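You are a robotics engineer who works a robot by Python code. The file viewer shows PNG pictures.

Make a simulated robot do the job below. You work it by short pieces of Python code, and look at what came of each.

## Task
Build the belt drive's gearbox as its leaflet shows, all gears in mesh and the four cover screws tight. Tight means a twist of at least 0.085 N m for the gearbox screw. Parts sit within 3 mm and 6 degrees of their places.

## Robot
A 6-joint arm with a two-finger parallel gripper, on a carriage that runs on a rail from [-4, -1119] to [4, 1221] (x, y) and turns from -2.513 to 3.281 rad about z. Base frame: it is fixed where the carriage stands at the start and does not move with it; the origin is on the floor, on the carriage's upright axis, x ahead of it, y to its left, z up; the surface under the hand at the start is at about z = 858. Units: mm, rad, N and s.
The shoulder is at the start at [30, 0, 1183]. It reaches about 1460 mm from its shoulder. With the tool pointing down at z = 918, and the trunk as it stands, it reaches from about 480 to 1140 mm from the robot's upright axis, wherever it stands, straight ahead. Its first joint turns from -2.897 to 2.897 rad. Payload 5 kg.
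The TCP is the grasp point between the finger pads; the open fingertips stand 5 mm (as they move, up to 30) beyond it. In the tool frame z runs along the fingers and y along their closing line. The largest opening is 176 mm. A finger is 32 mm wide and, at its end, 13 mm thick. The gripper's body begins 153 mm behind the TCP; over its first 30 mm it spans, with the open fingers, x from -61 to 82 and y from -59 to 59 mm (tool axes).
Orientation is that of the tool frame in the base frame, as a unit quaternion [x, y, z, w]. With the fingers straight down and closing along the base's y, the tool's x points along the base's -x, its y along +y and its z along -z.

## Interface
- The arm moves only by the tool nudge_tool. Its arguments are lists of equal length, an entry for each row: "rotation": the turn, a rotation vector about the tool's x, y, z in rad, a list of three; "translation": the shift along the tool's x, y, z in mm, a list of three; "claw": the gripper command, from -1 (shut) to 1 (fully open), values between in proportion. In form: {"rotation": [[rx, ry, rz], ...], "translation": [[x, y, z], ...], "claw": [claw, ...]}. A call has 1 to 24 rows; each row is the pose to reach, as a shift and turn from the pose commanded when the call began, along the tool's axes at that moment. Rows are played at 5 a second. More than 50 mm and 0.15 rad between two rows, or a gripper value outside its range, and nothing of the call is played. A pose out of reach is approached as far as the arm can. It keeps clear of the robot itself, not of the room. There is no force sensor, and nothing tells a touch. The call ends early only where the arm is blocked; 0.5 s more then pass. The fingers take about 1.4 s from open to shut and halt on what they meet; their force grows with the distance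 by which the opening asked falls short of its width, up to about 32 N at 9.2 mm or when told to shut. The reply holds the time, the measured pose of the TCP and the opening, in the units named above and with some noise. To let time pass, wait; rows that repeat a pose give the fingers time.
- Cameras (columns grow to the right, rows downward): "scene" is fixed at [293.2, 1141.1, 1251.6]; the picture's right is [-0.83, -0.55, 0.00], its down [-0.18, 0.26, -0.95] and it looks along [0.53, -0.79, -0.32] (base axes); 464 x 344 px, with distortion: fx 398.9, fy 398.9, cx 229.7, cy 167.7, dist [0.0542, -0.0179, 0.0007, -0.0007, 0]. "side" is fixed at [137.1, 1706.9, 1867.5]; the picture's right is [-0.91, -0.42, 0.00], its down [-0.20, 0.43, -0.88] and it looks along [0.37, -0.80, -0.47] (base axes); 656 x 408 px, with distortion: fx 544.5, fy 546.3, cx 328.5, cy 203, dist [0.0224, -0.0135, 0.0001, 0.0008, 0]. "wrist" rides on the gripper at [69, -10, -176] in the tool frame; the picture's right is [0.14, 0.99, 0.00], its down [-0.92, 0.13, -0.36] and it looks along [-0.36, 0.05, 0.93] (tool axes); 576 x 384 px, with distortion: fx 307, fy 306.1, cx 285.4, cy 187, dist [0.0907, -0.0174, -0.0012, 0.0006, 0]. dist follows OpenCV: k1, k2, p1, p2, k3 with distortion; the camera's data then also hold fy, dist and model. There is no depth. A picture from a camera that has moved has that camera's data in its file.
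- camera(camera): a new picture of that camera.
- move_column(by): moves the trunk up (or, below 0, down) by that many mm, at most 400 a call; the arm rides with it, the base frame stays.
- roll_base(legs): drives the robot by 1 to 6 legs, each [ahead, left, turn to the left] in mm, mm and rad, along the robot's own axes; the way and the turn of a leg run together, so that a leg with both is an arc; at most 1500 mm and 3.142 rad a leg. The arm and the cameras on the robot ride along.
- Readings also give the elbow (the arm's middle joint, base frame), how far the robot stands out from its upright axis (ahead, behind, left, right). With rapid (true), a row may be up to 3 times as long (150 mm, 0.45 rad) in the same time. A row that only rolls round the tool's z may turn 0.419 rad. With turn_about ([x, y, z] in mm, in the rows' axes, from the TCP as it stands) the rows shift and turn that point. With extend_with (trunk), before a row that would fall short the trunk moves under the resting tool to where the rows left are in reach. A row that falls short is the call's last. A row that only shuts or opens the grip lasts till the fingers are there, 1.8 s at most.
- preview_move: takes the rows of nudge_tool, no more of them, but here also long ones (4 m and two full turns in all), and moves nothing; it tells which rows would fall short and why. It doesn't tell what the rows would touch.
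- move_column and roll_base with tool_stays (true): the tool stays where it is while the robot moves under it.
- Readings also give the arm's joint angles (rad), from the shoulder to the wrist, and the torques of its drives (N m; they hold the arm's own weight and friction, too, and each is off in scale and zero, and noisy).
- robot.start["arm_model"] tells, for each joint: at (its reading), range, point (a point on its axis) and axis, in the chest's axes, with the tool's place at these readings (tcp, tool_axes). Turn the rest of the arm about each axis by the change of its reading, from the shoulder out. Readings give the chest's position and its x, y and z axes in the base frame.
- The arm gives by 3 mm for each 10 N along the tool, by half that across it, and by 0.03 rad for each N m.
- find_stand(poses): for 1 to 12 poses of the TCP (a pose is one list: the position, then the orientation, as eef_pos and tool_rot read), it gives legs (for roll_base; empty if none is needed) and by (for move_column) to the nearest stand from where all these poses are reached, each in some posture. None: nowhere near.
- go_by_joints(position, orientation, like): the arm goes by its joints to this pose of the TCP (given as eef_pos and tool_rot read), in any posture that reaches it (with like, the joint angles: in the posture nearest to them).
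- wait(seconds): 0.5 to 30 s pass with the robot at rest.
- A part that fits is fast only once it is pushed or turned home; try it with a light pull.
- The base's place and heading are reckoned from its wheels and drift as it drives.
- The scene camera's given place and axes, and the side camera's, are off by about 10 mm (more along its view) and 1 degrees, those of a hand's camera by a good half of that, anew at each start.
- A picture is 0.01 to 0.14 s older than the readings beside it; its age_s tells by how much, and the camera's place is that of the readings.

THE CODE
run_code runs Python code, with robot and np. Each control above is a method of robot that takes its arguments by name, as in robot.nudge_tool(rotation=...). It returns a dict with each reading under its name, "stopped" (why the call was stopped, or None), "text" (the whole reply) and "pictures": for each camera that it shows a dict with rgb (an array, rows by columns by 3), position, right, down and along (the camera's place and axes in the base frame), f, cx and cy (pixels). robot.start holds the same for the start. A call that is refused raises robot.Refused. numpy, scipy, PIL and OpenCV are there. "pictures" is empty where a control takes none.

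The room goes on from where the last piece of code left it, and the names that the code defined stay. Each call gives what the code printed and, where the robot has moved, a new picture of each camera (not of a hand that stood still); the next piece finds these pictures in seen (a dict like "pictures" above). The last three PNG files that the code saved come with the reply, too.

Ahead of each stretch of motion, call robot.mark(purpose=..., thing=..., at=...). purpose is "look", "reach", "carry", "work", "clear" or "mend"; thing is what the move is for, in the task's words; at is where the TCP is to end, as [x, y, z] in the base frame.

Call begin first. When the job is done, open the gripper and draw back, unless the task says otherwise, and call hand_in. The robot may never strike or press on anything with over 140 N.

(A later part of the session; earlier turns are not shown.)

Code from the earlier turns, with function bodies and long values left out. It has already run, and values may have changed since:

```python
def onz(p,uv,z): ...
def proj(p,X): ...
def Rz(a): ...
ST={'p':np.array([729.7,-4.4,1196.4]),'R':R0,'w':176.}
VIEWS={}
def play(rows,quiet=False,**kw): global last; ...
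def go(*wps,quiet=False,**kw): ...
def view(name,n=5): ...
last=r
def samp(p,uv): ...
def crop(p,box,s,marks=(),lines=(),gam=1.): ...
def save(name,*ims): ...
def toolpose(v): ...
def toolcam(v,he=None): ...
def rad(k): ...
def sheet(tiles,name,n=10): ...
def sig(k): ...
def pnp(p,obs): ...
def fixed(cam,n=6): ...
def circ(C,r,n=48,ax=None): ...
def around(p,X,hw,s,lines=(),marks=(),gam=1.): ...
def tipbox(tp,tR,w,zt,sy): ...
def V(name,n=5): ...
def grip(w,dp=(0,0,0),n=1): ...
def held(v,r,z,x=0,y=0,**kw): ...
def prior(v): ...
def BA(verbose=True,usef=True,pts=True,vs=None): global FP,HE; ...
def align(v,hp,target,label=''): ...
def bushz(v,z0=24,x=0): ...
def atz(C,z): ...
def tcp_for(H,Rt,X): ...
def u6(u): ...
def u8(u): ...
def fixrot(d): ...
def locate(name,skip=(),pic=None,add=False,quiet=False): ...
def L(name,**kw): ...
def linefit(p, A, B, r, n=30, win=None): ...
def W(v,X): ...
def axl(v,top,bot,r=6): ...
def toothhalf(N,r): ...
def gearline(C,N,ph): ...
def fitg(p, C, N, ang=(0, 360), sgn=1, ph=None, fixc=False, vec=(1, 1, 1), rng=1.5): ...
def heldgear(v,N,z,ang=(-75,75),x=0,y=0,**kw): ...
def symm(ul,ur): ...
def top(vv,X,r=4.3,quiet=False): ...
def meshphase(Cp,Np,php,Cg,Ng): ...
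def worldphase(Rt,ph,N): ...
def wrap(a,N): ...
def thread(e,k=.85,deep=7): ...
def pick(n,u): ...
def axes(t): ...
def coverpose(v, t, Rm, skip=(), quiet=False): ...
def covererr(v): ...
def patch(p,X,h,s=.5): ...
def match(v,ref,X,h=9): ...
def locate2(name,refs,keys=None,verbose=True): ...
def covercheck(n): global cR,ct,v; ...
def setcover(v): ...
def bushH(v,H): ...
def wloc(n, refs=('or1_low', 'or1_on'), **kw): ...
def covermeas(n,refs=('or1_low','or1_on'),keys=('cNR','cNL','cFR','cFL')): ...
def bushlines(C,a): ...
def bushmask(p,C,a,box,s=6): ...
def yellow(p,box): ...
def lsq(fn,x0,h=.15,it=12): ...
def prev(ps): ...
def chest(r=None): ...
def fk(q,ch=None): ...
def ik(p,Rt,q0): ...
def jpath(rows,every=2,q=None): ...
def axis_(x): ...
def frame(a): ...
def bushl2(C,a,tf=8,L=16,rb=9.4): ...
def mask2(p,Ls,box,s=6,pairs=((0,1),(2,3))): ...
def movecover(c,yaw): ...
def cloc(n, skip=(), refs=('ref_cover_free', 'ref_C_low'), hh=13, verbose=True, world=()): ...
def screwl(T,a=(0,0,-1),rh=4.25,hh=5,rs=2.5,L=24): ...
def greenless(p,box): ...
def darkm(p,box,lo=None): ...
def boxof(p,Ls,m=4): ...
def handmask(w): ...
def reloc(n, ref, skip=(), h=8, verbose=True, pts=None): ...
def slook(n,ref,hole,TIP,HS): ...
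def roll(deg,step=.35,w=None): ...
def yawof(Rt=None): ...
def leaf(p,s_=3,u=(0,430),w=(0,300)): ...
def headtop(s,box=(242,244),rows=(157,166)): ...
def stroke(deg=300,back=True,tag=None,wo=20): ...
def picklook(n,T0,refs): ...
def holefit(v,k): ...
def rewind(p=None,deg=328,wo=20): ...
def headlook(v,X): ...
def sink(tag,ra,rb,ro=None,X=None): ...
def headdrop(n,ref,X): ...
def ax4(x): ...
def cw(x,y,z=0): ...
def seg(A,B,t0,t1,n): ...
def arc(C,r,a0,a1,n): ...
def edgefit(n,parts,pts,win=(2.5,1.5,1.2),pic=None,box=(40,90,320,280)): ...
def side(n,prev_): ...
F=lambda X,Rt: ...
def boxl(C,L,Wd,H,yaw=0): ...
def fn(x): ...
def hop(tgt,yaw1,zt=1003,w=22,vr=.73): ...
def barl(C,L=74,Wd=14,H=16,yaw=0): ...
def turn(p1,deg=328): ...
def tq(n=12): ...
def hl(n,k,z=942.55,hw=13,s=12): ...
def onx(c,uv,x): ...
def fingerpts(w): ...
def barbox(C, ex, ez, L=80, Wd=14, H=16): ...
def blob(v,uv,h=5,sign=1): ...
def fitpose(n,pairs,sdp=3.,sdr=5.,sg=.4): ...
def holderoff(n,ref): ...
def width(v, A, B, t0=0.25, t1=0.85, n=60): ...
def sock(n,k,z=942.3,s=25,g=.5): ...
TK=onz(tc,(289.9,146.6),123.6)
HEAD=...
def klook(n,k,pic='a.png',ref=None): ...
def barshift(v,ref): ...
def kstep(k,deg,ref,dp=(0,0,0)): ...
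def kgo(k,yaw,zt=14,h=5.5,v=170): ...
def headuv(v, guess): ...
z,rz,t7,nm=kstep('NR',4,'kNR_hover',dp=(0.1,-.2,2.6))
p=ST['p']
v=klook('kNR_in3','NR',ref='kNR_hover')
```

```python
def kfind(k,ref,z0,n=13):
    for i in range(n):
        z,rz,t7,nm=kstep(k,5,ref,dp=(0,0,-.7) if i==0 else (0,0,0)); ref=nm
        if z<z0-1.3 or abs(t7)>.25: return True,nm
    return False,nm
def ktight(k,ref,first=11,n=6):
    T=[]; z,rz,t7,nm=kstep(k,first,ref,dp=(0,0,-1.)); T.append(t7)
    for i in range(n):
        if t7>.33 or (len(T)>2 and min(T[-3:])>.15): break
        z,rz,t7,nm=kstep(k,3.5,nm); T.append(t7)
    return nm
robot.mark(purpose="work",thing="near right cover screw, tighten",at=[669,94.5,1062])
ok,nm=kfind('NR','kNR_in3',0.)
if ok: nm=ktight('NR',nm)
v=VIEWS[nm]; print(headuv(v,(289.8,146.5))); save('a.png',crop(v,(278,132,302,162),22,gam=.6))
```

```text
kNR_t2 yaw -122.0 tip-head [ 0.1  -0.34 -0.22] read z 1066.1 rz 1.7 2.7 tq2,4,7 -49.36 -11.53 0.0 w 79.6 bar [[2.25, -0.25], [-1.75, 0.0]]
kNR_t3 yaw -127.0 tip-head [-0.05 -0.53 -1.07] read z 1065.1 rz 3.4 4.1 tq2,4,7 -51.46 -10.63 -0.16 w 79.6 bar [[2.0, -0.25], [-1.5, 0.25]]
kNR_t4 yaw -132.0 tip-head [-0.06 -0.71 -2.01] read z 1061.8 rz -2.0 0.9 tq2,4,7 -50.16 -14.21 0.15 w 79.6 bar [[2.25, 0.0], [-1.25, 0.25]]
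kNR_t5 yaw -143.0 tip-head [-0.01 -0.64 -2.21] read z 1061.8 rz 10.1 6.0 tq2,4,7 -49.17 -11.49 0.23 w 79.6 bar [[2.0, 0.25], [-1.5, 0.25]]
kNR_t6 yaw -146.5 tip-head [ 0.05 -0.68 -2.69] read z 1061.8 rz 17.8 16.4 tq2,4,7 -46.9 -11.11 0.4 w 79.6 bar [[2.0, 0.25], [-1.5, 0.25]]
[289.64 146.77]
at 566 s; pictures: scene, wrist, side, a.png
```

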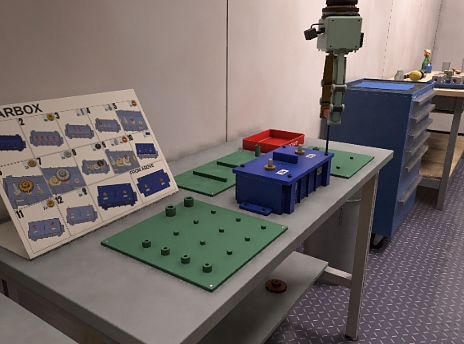

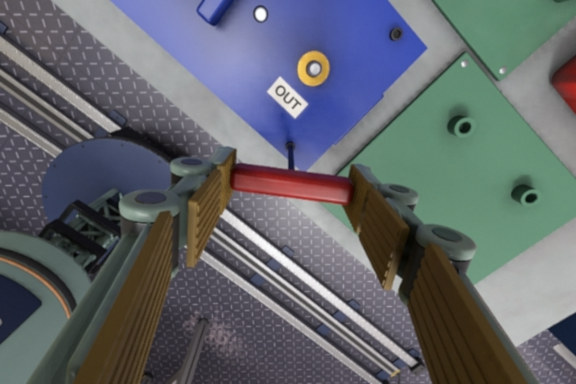

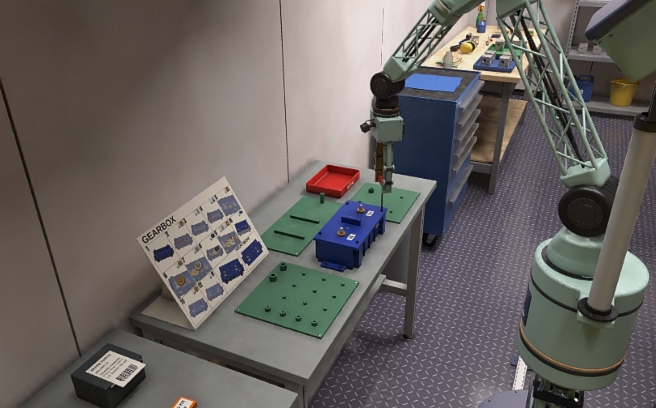

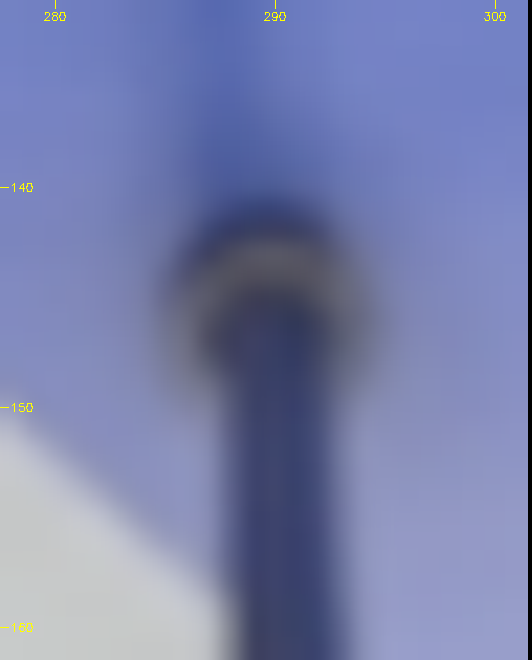

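```python
def kout(k,ref):
    robot.mark(purpose="clear",thing="hex key out of the cover screw",at=(ST['p']+[0,0,12]).round(1).tolist())
    tipc=ST['p']+ST['R'].apply(TK); Rn=Rz(np.radians(7))*ST['R']; p=tipc-Rn.apply(TK)
    play([(p+[0,0,1.5],Rn,62),(p+[0,0,3],Rn,62),(p+[0,0,7],Rn,62),(p+[0,0,12],Rn,62)])
    v=view(f'k{k}_out'); b=np.array(barshift(v,VIEWS['kFR_in'])); print(b.tolist())
    return last['grip_width']>78 and abs(last['eef_pos'][2]-ST['p'][2])<3 and np.abs(b[:,1]).max()<1.1
if kout('NR',nm):
    robot.mark(purpose="carry",thing="hex key, to the near left cover screw",at=[670,324.5,1070])
    play(kgo('NL',-80,zt=18,h=4))
    v=klook('kNL_hover','NL'); print(headuv(v,proj(v,HEAD['NL'])[0]))
```

```text
t 567.2 pos [667.2, 96.7, 1072.3] err [-1.22  2.13 -1.05] mrad [ 1. -2. -3.] w 79.6 tq [1.85, -51.81, 1.96, -14.0, 0.3, 0.17, -0.04] 
[[1.75, 0.25], [-1.5, 0.25]]
t 569.8 pos [668.0, 324.4, 1071.8] err [-1.5  -0.12  1.65] mrad [ 0. -3.  2.] w 79.6 tq [1.42, -48.46, 2.41, -13.45, 0.39, 0.18, 0.01] 
kNL_hover tip [670.   325.5  947.63] to head [ 0.5  -1.6  -5.08] rz 2.3
[289.57 147.06]
at 570 s; pictures: scene, wrist, side, a.png
```

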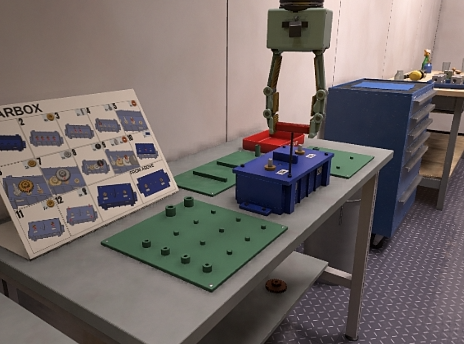

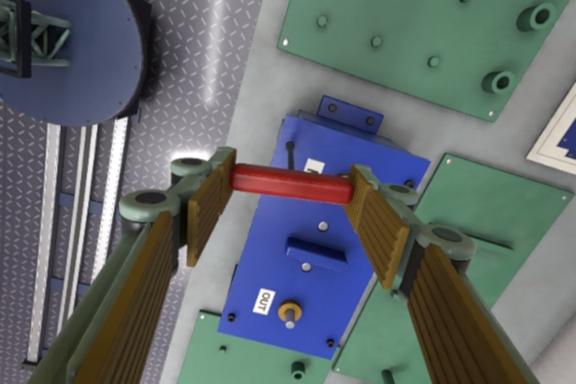

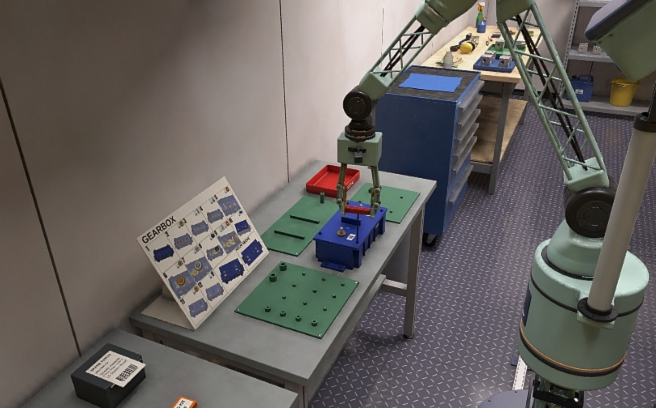

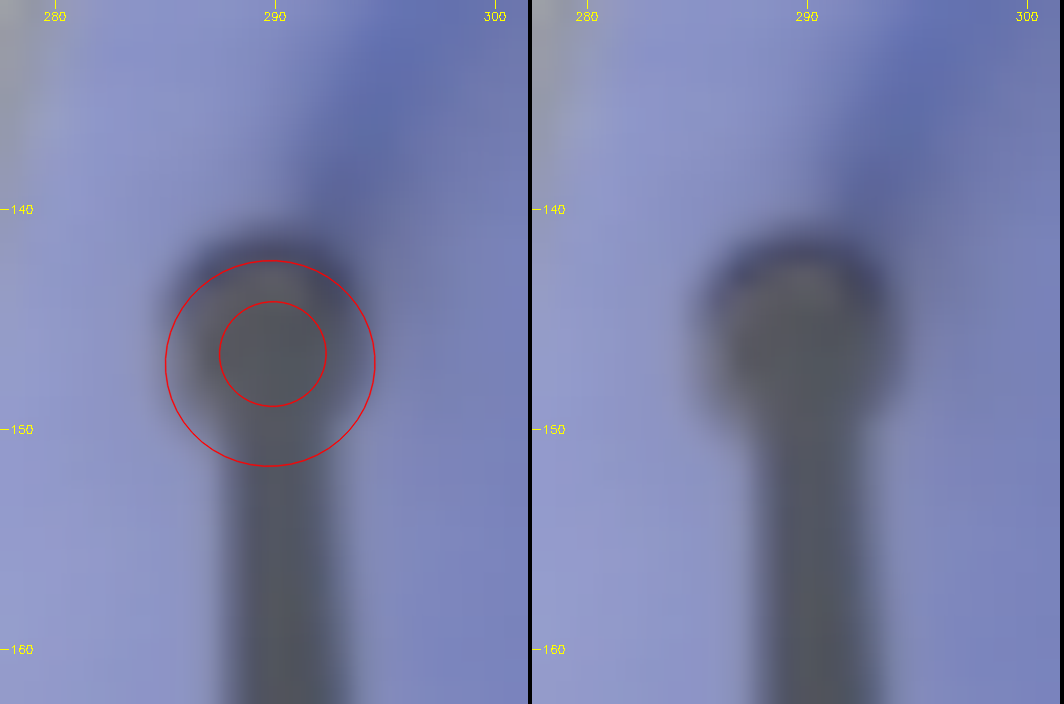

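```python
HEAD['NL']=onz(v,(289.9,147.0),942.55); print(HEAD['NL'])
robot.mark(purpose="work",thing="hex key into the near left cover screw",at=[669.5,323,1062])
go(dict(p=ST['p']+[.2,-1.5,-3.0],R=ST['R'],v=15))
v=klook('kNL_low','NL',ref='kNL_hover'); print(headuv(v,(289.8,146.5)))
```

```text
[670.6  323.98 942.55]
t 570.5 pos [668.4, 325.1, 1066.6] err [-1.3   2.08 -0.55] mrad [3. 0. 2.] w 79.6 tq [1.76, -50.34, 2.77, -13.27, 0.27, 0.31, 0.08] 
kNL_low tip [670.66 324.36 943.98] to head [-0.07 -0.37 -1.43] rz 1.7
[289.4 146.4]
at 570 s; pictures: scene, wrist, side, a.png
```

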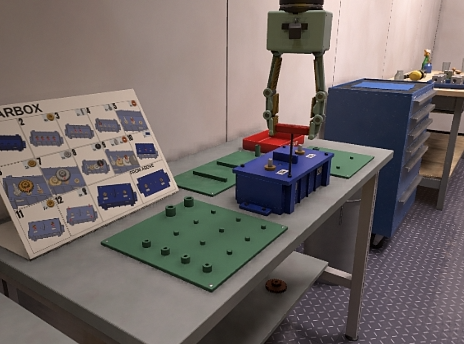

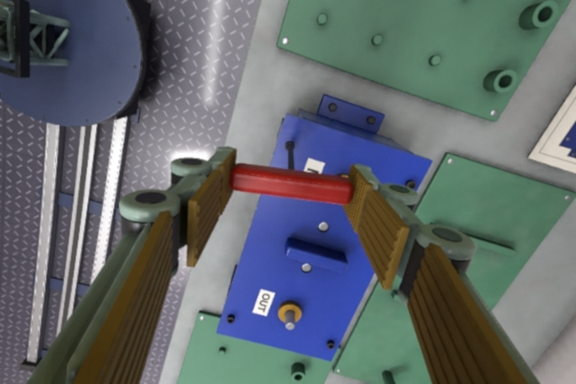

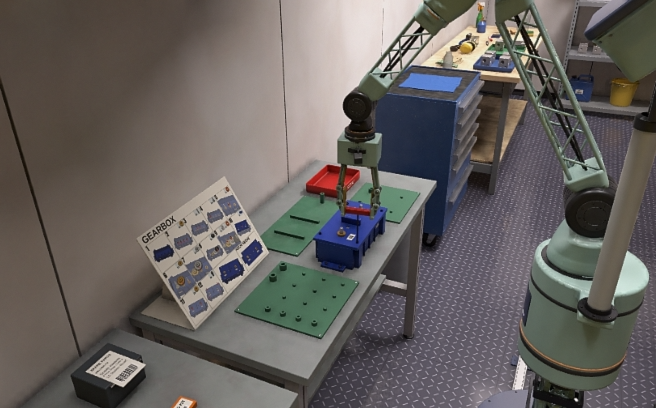

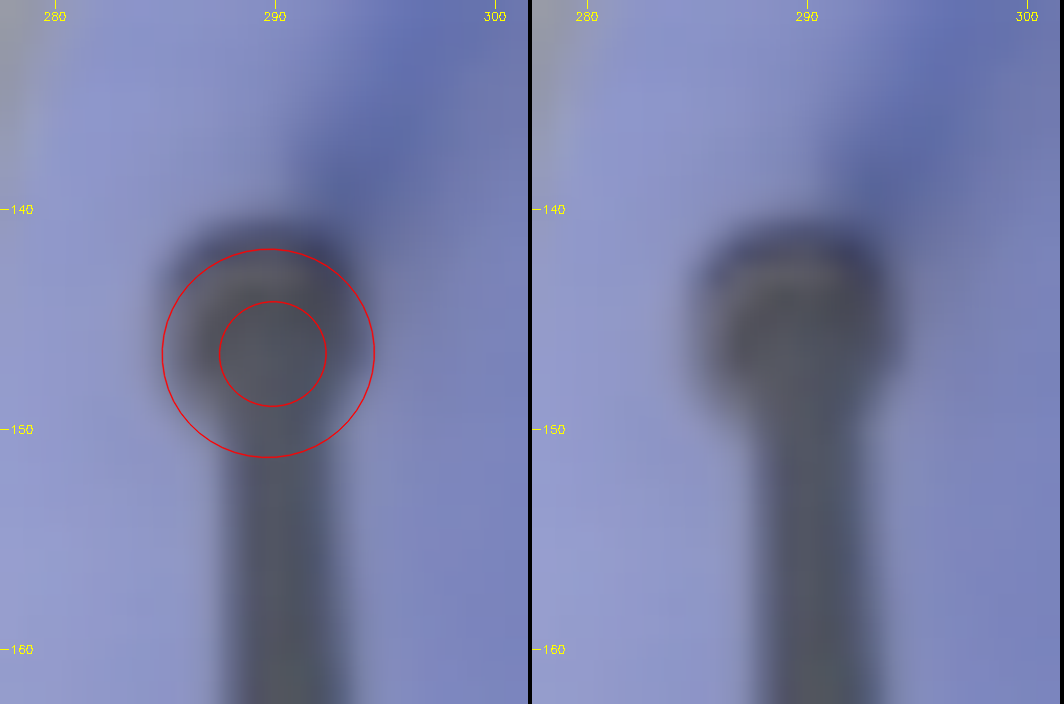

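```python
p=ST['p']
play([(p+[-.4,-.1,-1.3],ST['R'],62),(p+[-.5,-.1,-2.8],ST['R'],62),(p+[-.5,-.1,-4.3],ST['R'],62)])
v=klook('kNL_in','NL',ref='kNL_hover'); print(headuv(v,(289.8,146.5)))
```

```text
t 571.6 pos [668.7, 323.5, 1063.4] err [-0.5   0.58  0.55] mrad [ 0. -3.  2.] w 79.6 tq [2.28, -48.61, 2.82, -11.32, 0.22, 0.5, 0.0] 
kNL_in tip [670.38 324.02 940.16] to head [ 0.21 -0.04  2.39] rz 1.2
[289.78 146.88]
at 572 s; pictures: scene, wrist, side, a.png
```

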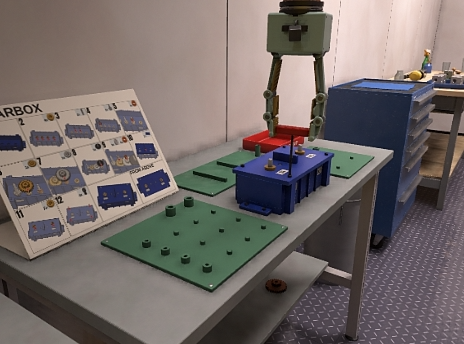

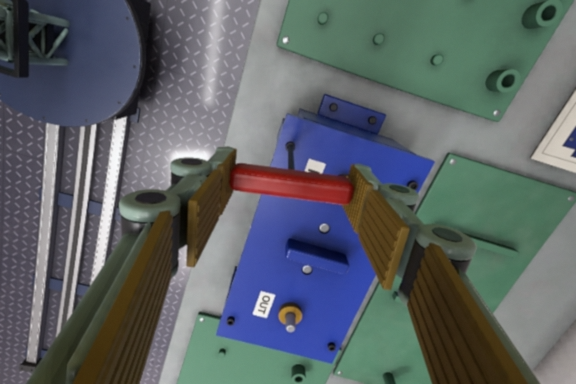

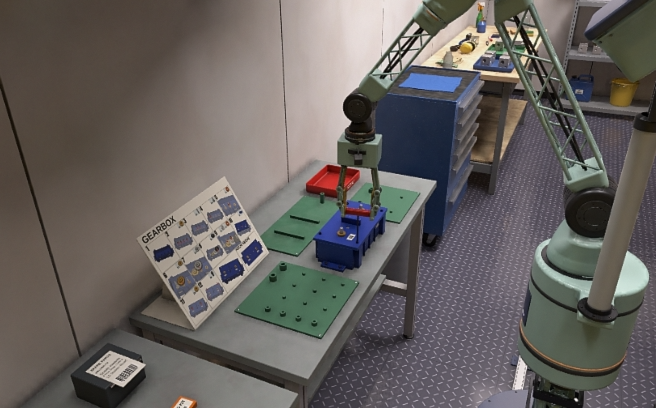

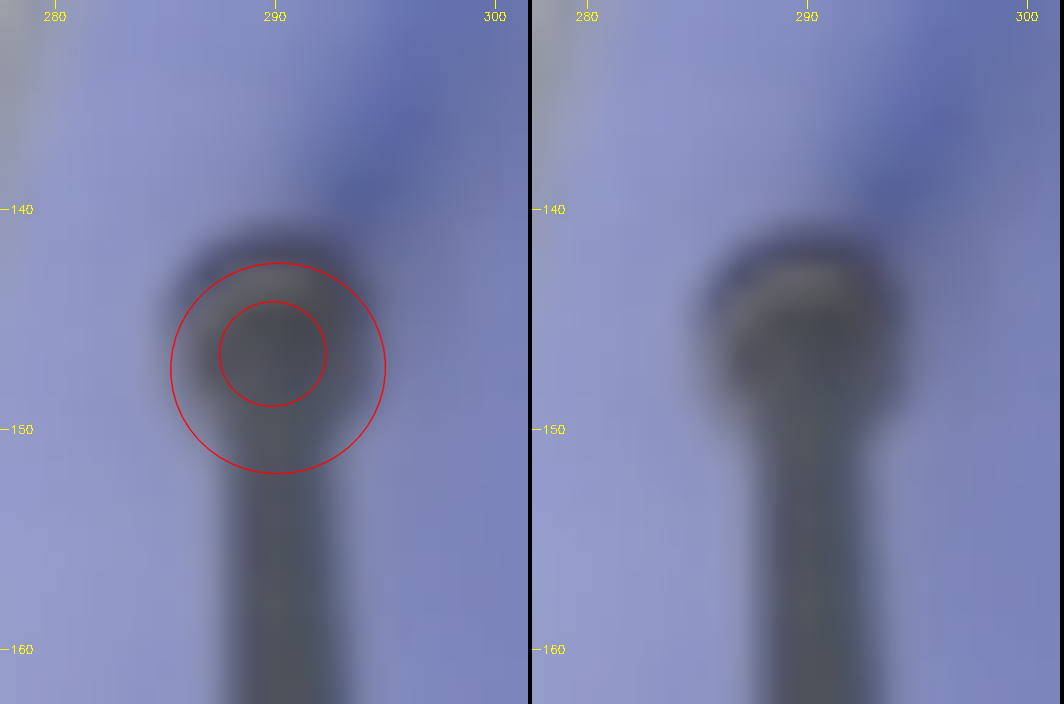

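```python
def ktight(k,ref,first=11,n=7,dz=-1.):
    T=[]; z,rz,t7,nm=kstep(k,first,ref,dp=(0,0,dz)); T.append(t7)
    for i in range(n):
        if (t7>.33 and rz>9) or (len(T)>3 and min(T[-4:])>.15): break
        z,rz,t7,nm=kstep(k,3.5,nm); T.append(t7)
    return nm
robot.mark(purpose="work",thing="near left cover screw, tighten",at=[669.2,323,1061])
nm=ktight('NL','kNL_in',first=9,dz=-2.2)
v=VIEWS[nm]; print(headuv(v,(289.8,146.5))); save('a.png',crop(v,(278,132,302,162),22,gam=.6))
```

```text
kNL_t1 yaw -89.0 tip-head [ 0.02 -0.15 -1.99] read z 1063.4 rz 14.4 9.4 tq2,4,7 -46.07 -11.18 0.03 w 79.6 bar [[1.5, -0.25], [-2.0, 0.25]]
kNL_t2 yaw -92.5 tip-head [ 0.03 -0.33 -1.92] read z 1063.4 rz 6.2 6.9 tq2,4,7 -46.68 -8.97 0.14 w 79.6 bar [[1.5, -0.25], [-1.75, 0.25]]
kNL_t3 yaw -96.0 tip-head [-0.   -0.35 -1.94] read z 1063.4 rz 9.4 5.7 tq2,4,7 -44.96 -10.85 0.33 w 79.6 bar [[1.75, -0.25], [-1.75, 0.25]]
kNL_t4 yaw -99.5 tip-head [-0.   -0.3  -1.97] read z 1063.4 rz 13.8 12.9 tq2,4,7 -46.0 -9.48 0.35 w 79.6 bar [[1.75, -0.25], [-1.25, 0.25]]
[289.74 146.59]
at 574 s; pictures: scene, wrist, side, a.png
```

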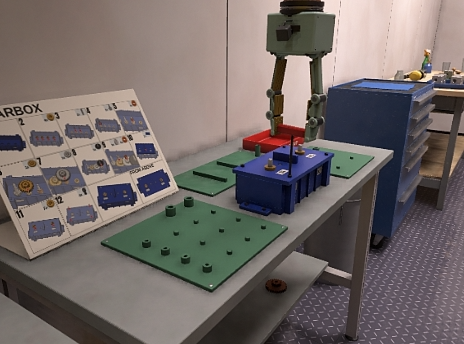

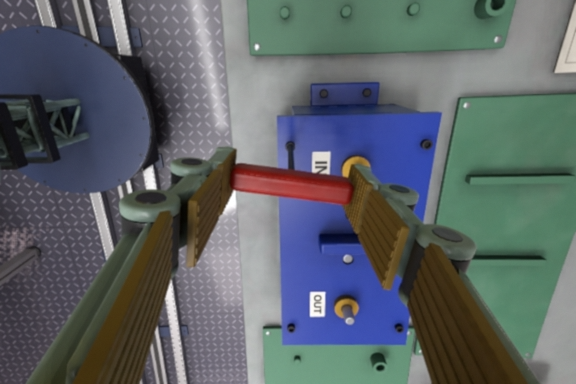

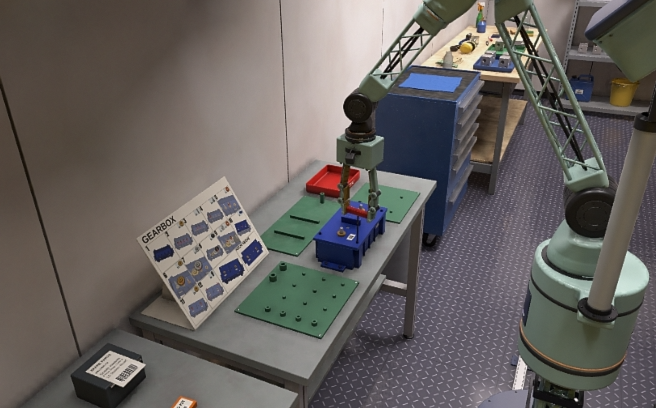

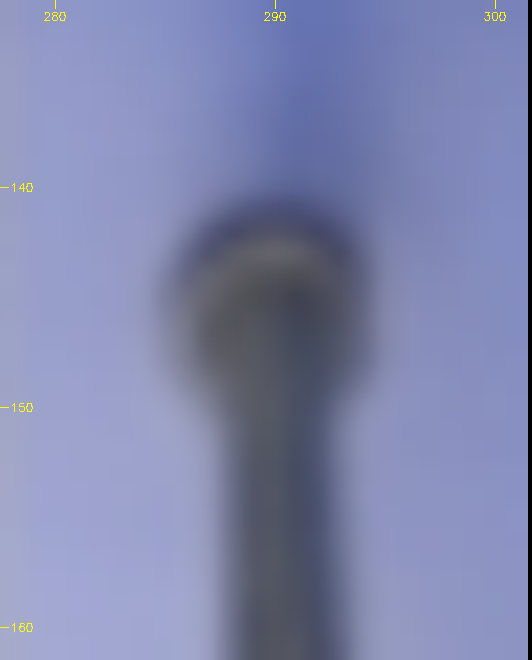

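```python
if kout('NL',nm):
    robot.mark(purpose="carry",thing="hex key, to the far left cover screw",at=[801.5,324,1070])
    play(kgo('FL',-83,zt=27,h=4))
    v=klook('kFL_hover','FL'); print(headuv(v,proj(v,HEAD['FL'])[0]))
```

```text
t 575.2 pos [668.4, 322.8, 1071.7] err [-0.96 -0.32 -0.95] mrad [-3.  3.  4.] w 79.6 tq [1.8, -50.41, 2.86, -13.56, 0.38, 0.1, 0.14] 
[[1.75, -0.25], [-1.75, 0.25]]
t 577.3 pos [798.9, 324.4, 1069.8] err [-2.54  0.03 -0.35] mrad [ 1. -1. -1.] w 79.6 tq [2.33, -62.31, 2.72, -15.47, 0.34, 0.14, 0.02] 
kFL_hover tip [800.96 324.41 946.21] to head [ 1.44 -0.71 -3.66] rz -0.6
[291.29 147.05]
at 577 s; pictures: scene, wrist, side, a.png
```

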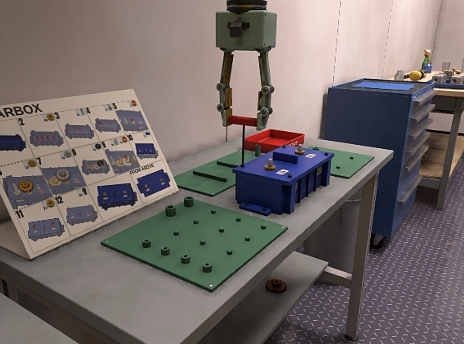

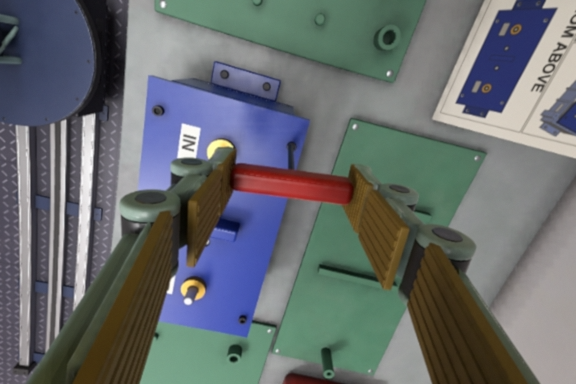

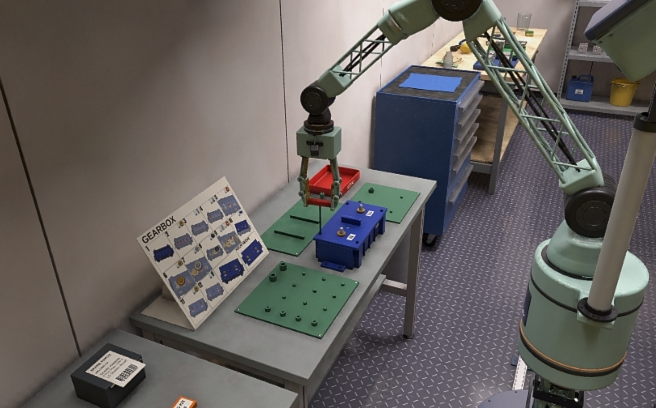

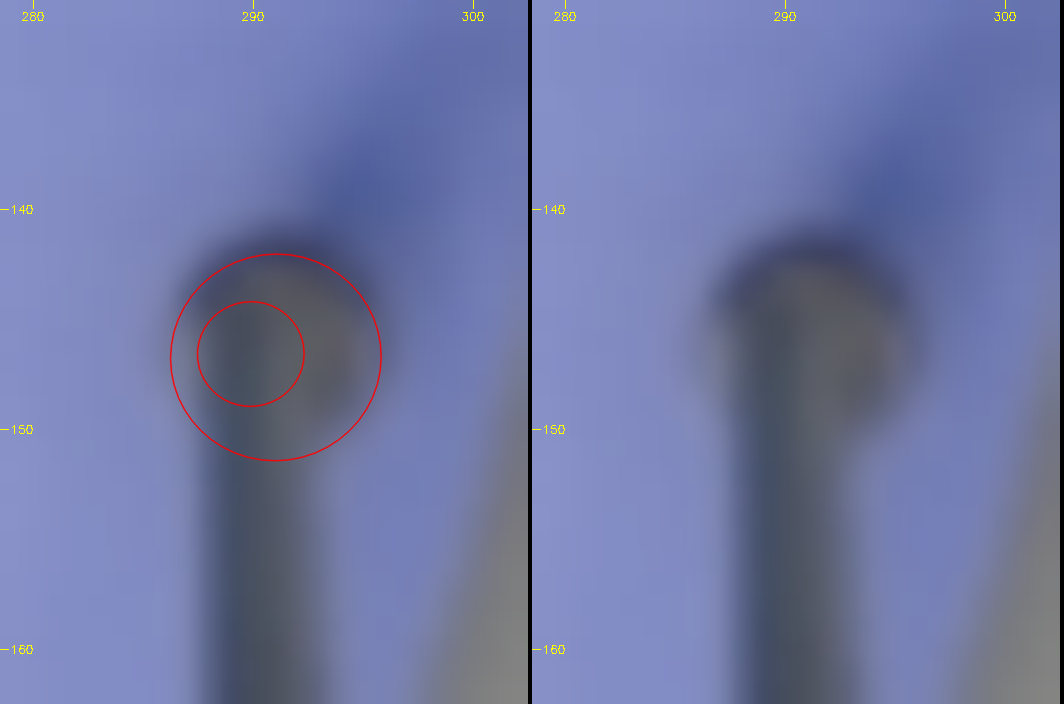

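```python
HEAD['FL']=onz(v,(291.55,147.2),942.55); print(HEAD['FL'])
robot.mark(purpose="work",thing="hex key into the far left cover screw",at=[802.8,323.5,1062])
go(dict(p=ST['p']+[1.5,-.9,-1.7],R=ST['R'],v=15))
v=klook('kFL_low','FL',ref='kFL_hover'); print(headuv(v,(289.8,146.5)))
```

```text
[803.01 323.41 942.55]
t 577.7 pos [802.3, 323.9, 1069.0] err [-0.64  0.43  0.55] mrad [ 1. -1. -1.] w 79.6 tq [0.72, -61.91, 2.31, -15.4, 0.4, 0.23, 0.02] 
kFL_low tip [802.97 323.47 945.61] to head [ 0.04 -0.06 -3.06] rz -0.3
[289.44 145.58]
at 578 s; pictures: scene, wrist, side, a.png
```

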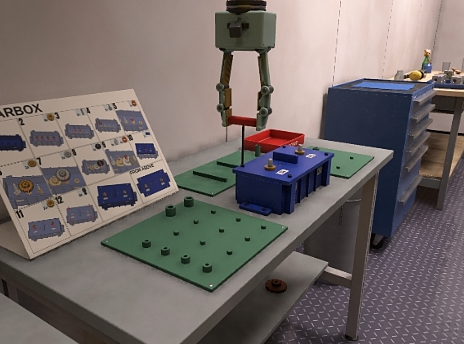

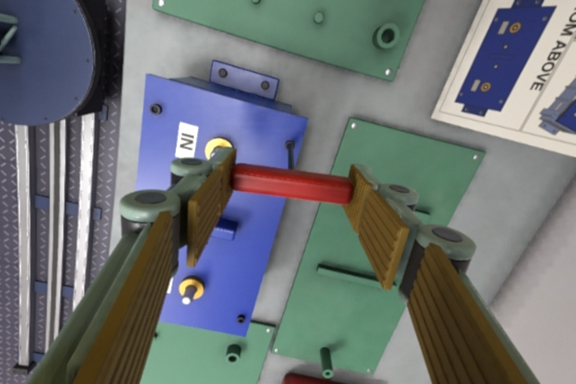

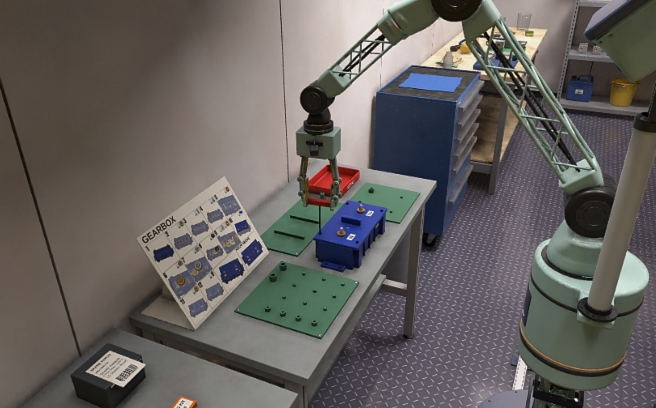

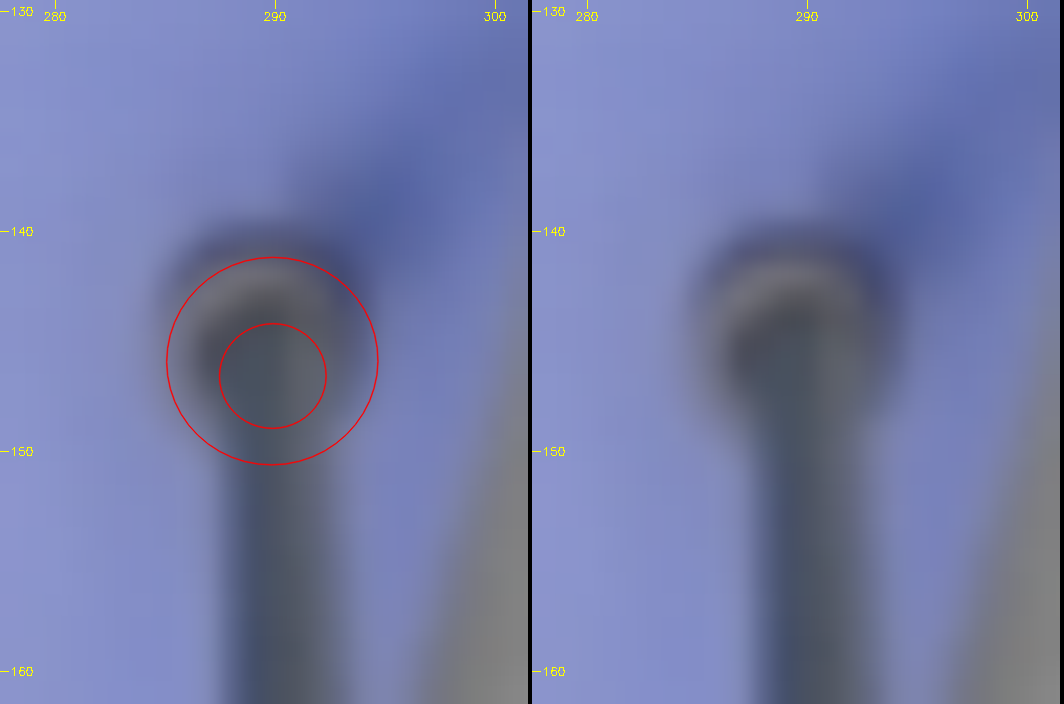

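```python
p=ST['p']
play([(p+[-.2,0,-1.6],ST['R'],62),(p+[-.3,0,-3.2],ST['R'],62),(p+[-.3,0,-4.7],ST['R'],62),(p+[-.3,0,-6.0],ST['R'],62)])
v=klook('kFL_in','FL',ref='kFL_hover'); print(headuv(v,(289.8,146.5)))
```

```text
t 578.6 pos [801.7, 324.0, 1065.7] err [-0.94  0.53  3.25] mrad [-6.  8. -1.] w 79.6 tq [1.12, -55.94, 2.13, -13.94, 0.78, -0.83, -0.05] 
kFL_in tip [802.95 323.36 943.39] to head [ 0.06  0.05 -0.84] rz -1.2
[289.74 145.96]
at 579 s; pictures: scene, wrist, side, a.png
```

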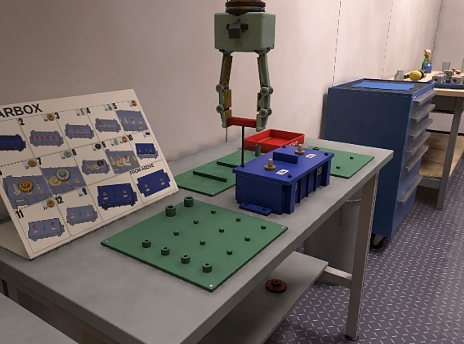

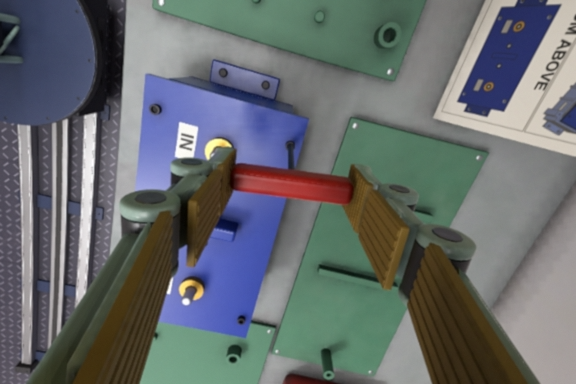

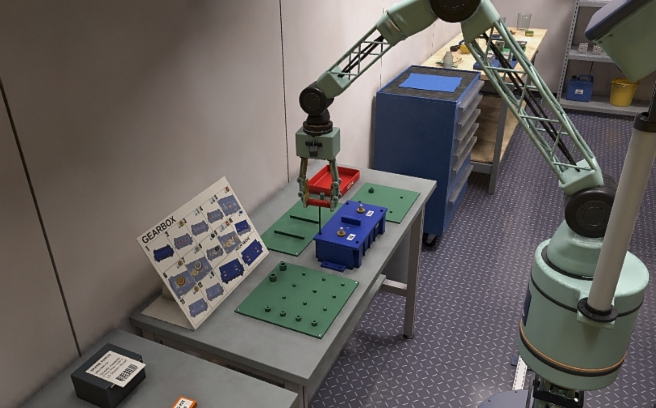

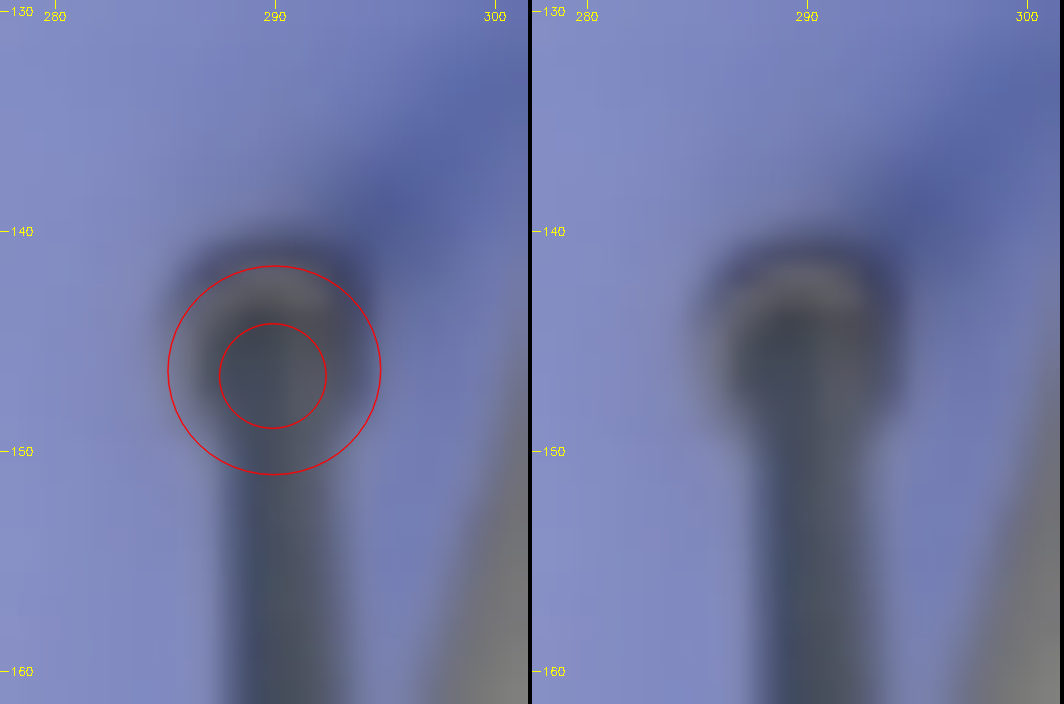

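```python
robot.mark(purpose="work",thing="far left cover screw, tighten",at=[802.6,323.5,1061])
ok,nm=kfind('FL','kFL_in',0.8)
print(ok)
if ok: nm=ktight('FL',nm,first=9)
v=VIEWS[nm]; print(headuv(v,(289.8,146.5))); save('a.png',crop(v,(278,132,302,162),22,gam=.6))
```

```text
kFL_t1 yaw -88.0 tip-head [0.08 0.02 0.8 ] read z 1065.7 rz 4.4 4.7 tq2,4,7 -55.09 -12.15 -0.19 w 79.6 bar [[0.75, 0.0], [0.0, 0.0]]
kFL_t2 yaw -93.0 tip-head [-0.16 -0.17  0.33] read z 1066.0 rz -0.3 -1.4 tq2,4,7 -52.89 -13.4 0.0 w 79.6 bar [[1.5, -0.25], [-0.25, 0.0]]
kFL_t3 yaw -98.0 tip-head [-0.42 -0.3  -0.04] read z 1066.1 rz 4.5 5.2 tq2,4,7 -52.74 -14.29 -0.06 w 79.6 bar [[1.25, -0.25], [-0.5, 0.25]]
kFL_t4 yaw -103.0 tip-head [ 0.17  0.4  -2.29] read z 1062.6 rz 4.6 4.3 tq2,4,7 -58.92 -14.47 -0.24 w 79.6 bar [[1.25, -0.25], [0.0, 0.0]]
True
kFL_t5 yaw -112.0 tip-head [-0.02  0.16 -2.67] read z 1062.6 rz 8.3 -4.7 tq2,4,7 -53.02 -14.38 -0.15 w 79.6 bar [[1.5, -0.25], [0.25, 0.25]]
kFL_t6 yaw -115.5 tip-head [-0.18 -0.11 -3.06] read z 1062.6 rz 21.0 5.9 tq2,4,7 -55.97 -15.22 -0.15 w 79.6 bar [[1.75, -0.25], [0.5, 0.25]]
kFL_t7 yaw -119.0 tip-head [ 0.    0.   -2.86] read z 1062.6 rz 1.7 3.2 tq2,4,7 -55.23 -13.06 0.13 w 79.6 bar [[1.5, 0.25], [0.25, 0.25]]
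kFL_t8 yaw -122.5 tip-head [-0.    0.24 -2.7 ] read z 1062.6 rz 17.6 4.2 tq2,4,7 -56.2 -14.11 -0.22 w 79.6 bar [[1.5, 0.5], [0.5, 0.25]]
kFL_t9 yaw -126.0 tip-head [-0.07  0.35 -2.93] read z 1063.3 rz 1.1 4.5 tq2,4,7 -58.28 -14.04 0.03 w 79.6 bar [[2.25, 0.25], [0.5, 0.75]]
kFL_t10 yaw -129.5 tip-head [-0.07  0.27 -2.99] read z 1063.2 rz 1.6 5.6 tq2,4,7 -56.28 -15.0 -0.08 w 79.6 bar [[2.5, 0.0], [0.5, 0.75]]
kFL_t11 yaw -133.0 tip-head [ 0.13  0.19 -3.25] read z 1062.8 rz 2.4 3.1 tq2,4,7 -57.94 -14.64 0.05 w 79.6 bar [[2.5, 0.0], [0.25, 0.25]]
kFL_t12 yaw -136.5 tip-head [-0.05  0.32 -3.18] read z 1063.1 rz 2.0 3.3 tq2,4,7 -56.52 -14.88 -0.06 w 79.6 bar [[2.5, 0.25], [0.5, 0.25]]
[289.28 147.68]
at 585 s; pictures: scene, wrist, side, a.png
```

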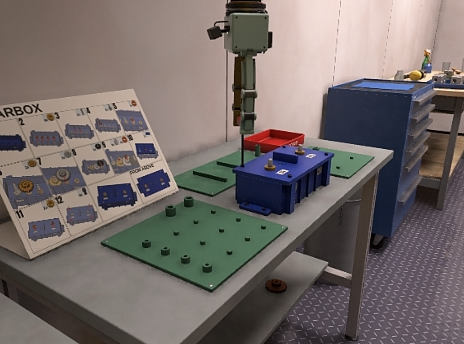

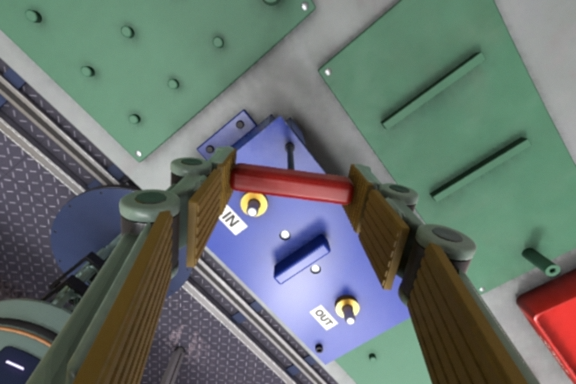

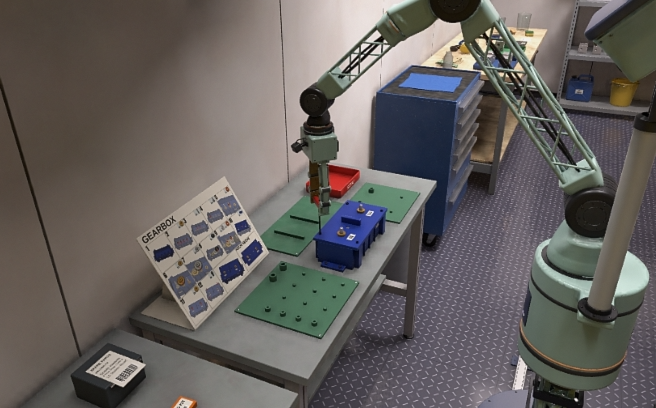

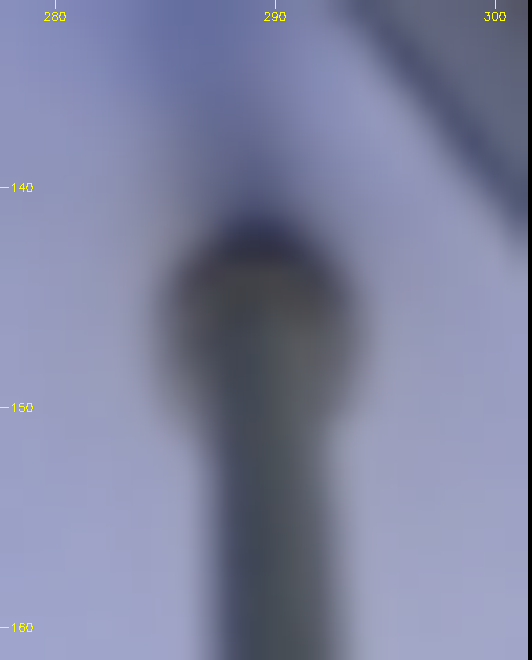

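```python
print(last['joint angles'])
for i in range(4):
    if last['joint angles'][6]>2.79: break
    z,rz,t7,nm=kstep('FL',5.5,nm)
    if t7>.3: break
print(last['joint angles'])
v=VIEWS[nm]; print(headuv(v,(289.8,146.5))); save('a.png',crop(v,(278,132,302,172),18,gam=.6),crop(VIEWS['kFL_in'],(278,132,302,172),18,gam=.6))
```

```text
[-0.082, 0.604, 0.0, 1.74, 0.002, 0.796, 2.468]
kFL_t13 yaw -142.0 tip-head [-0.02  0.26 -3.32] read z 1062.7 rz 4.6 3.0 tq2,4,7 -57.25 -14.71 -0.05 w 79.6 bar [[2.25, 0.0], [0.0, 0.25]]
kFL_t14 yaw -147.5 tip-head [-0.11  0.24 -3.27] read z 1063.7 rz 1.2 4.2 tq2,4,7 -56.1 -14.73 0.02 w 79.6 bar [[2.25, 0.0], [0.25, 0.0]]
kFL_t15 yaw -153.0 tip-head [ 0.07  0.26 -3.36] read z 1063.6 rz 5.4 1.3 tq2,4,7 -54.78 -14.58 -0.26 w 79.6 bar [[1.25, 0.0], [-0.25, 0.0]]
kFL_t16 yaw -158.5 tip-head [-0.04  0.27 -3.51] read z 1062.9 rz -0.3 -3.2 tq2,4,7 -55.23 -12.79 -0.17 w 79.6 bar [[1.75, 0.0], [-1.25, 0.0]]
[-0.086, 0.604, 0.0, 1.738, -0.007, 0.799, 2.868]
[289.3  147.92]
at 588 s; pictures: scene, wrist, side, a.png
```

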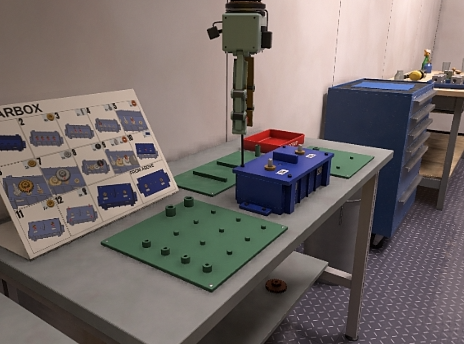

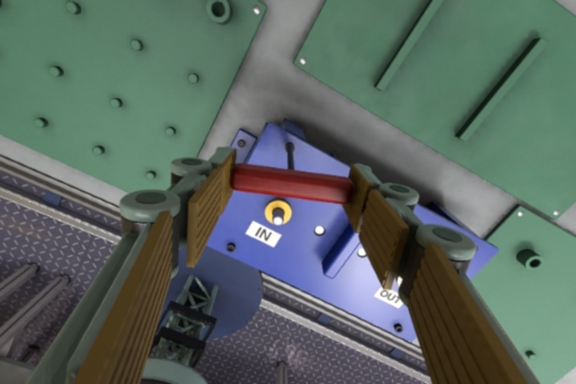

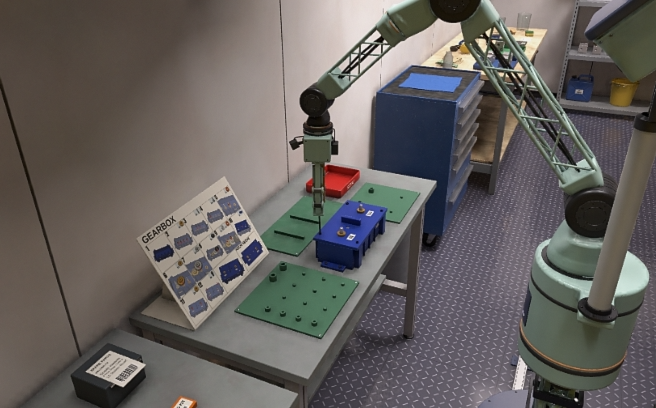

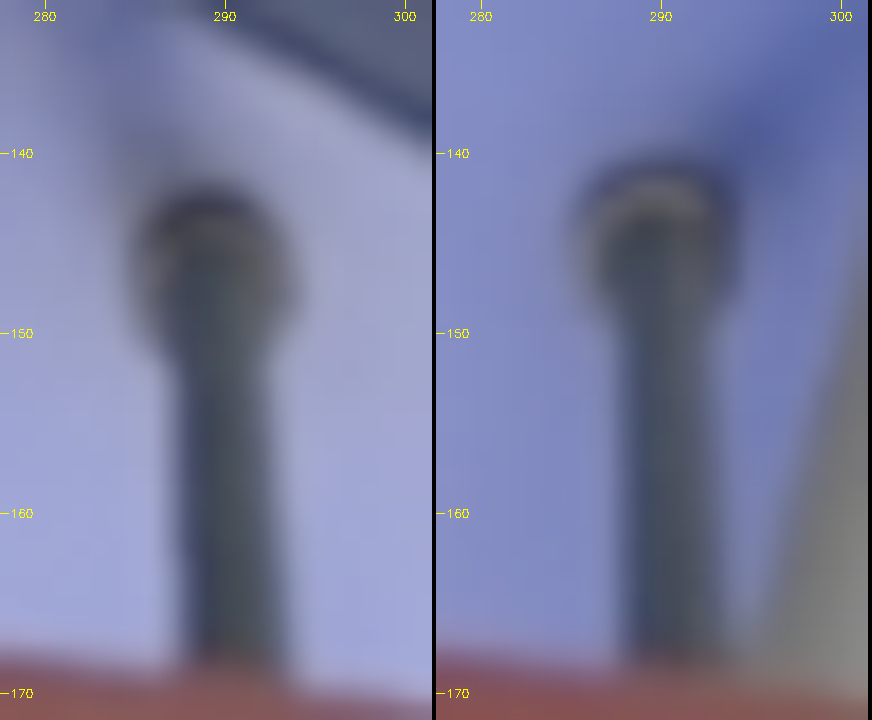

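```python
robot.mark(purpose="work",thing="far left cover screw, reset the hex key for a fresh stroke",at=[802.5,324,1070])
tipc=ST['p']+ST['R'].apply(TK); Rn=Rz(np.radians(7))*ST['R']; p=tipc-Rn.apply(TK); z1=1070.6-p[2]
play([(p+[0,0,1.5],Rn,62),(p+[0,0,3.5],Rn,62),(p+[0,0,6.5],Rn,62),(p+[0,0,z1],Rn,62)])
v=view('kFL_out'); b=np.array(barshift(v,VIEWS['kFR_in'])); print(b.tolist(),headuv(v,(289.6,146)))
if last['grip_width']>78 and abs(last['eef_pos'][2]-ST['p'][2])<2.5 and np.abs(b[:,1]).max()<1.1:
    play(roll(-300,.4))
    v=klook('kFL_hover2','FL'); print(headuv(v,proj(v,HEAD['FL'])[0]),yawof(),last['joint angles'])
    save('b.png',crop(v,(278,132,302,172),18,gam=.6),crop(VIEWS['kFL_out'],(278,132,302,172),18,gam=.6))
```

```text
t 589.2 pos [802.1, 325.3, 1072.6] err [-1.77  1.36  2.  ] mrad [-4. -1. -2.] w 79.6 tq [1.75, -61.39, 2.54, -16.32, 0.27, 0.19, 0.03] 
[[2.5, 0.0], [0.0, 0.25]] [288.82 146.26]
t 593.2 pos [803.0, 325.0, 1070.7] err [-0.87  1.06  0.1 ] mrad [-0. -0. -3.] w 79.6 tq [1.78, -60.24, 1.91, -16.39, 0.3, 0.24, 0.06] 
kFL_hover2 tip [803.4  324.21 947.05] to head [-0.39 -0.8  -4.5 ] rz -4.4
[290.34 146.27] 148.50000000000006 [-0.082, 0.599, 0.0, 1.73, 0.002, 0.815, -2.499]
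at 593 s; pictures: scene, wrist, side, a.png, b.png
```

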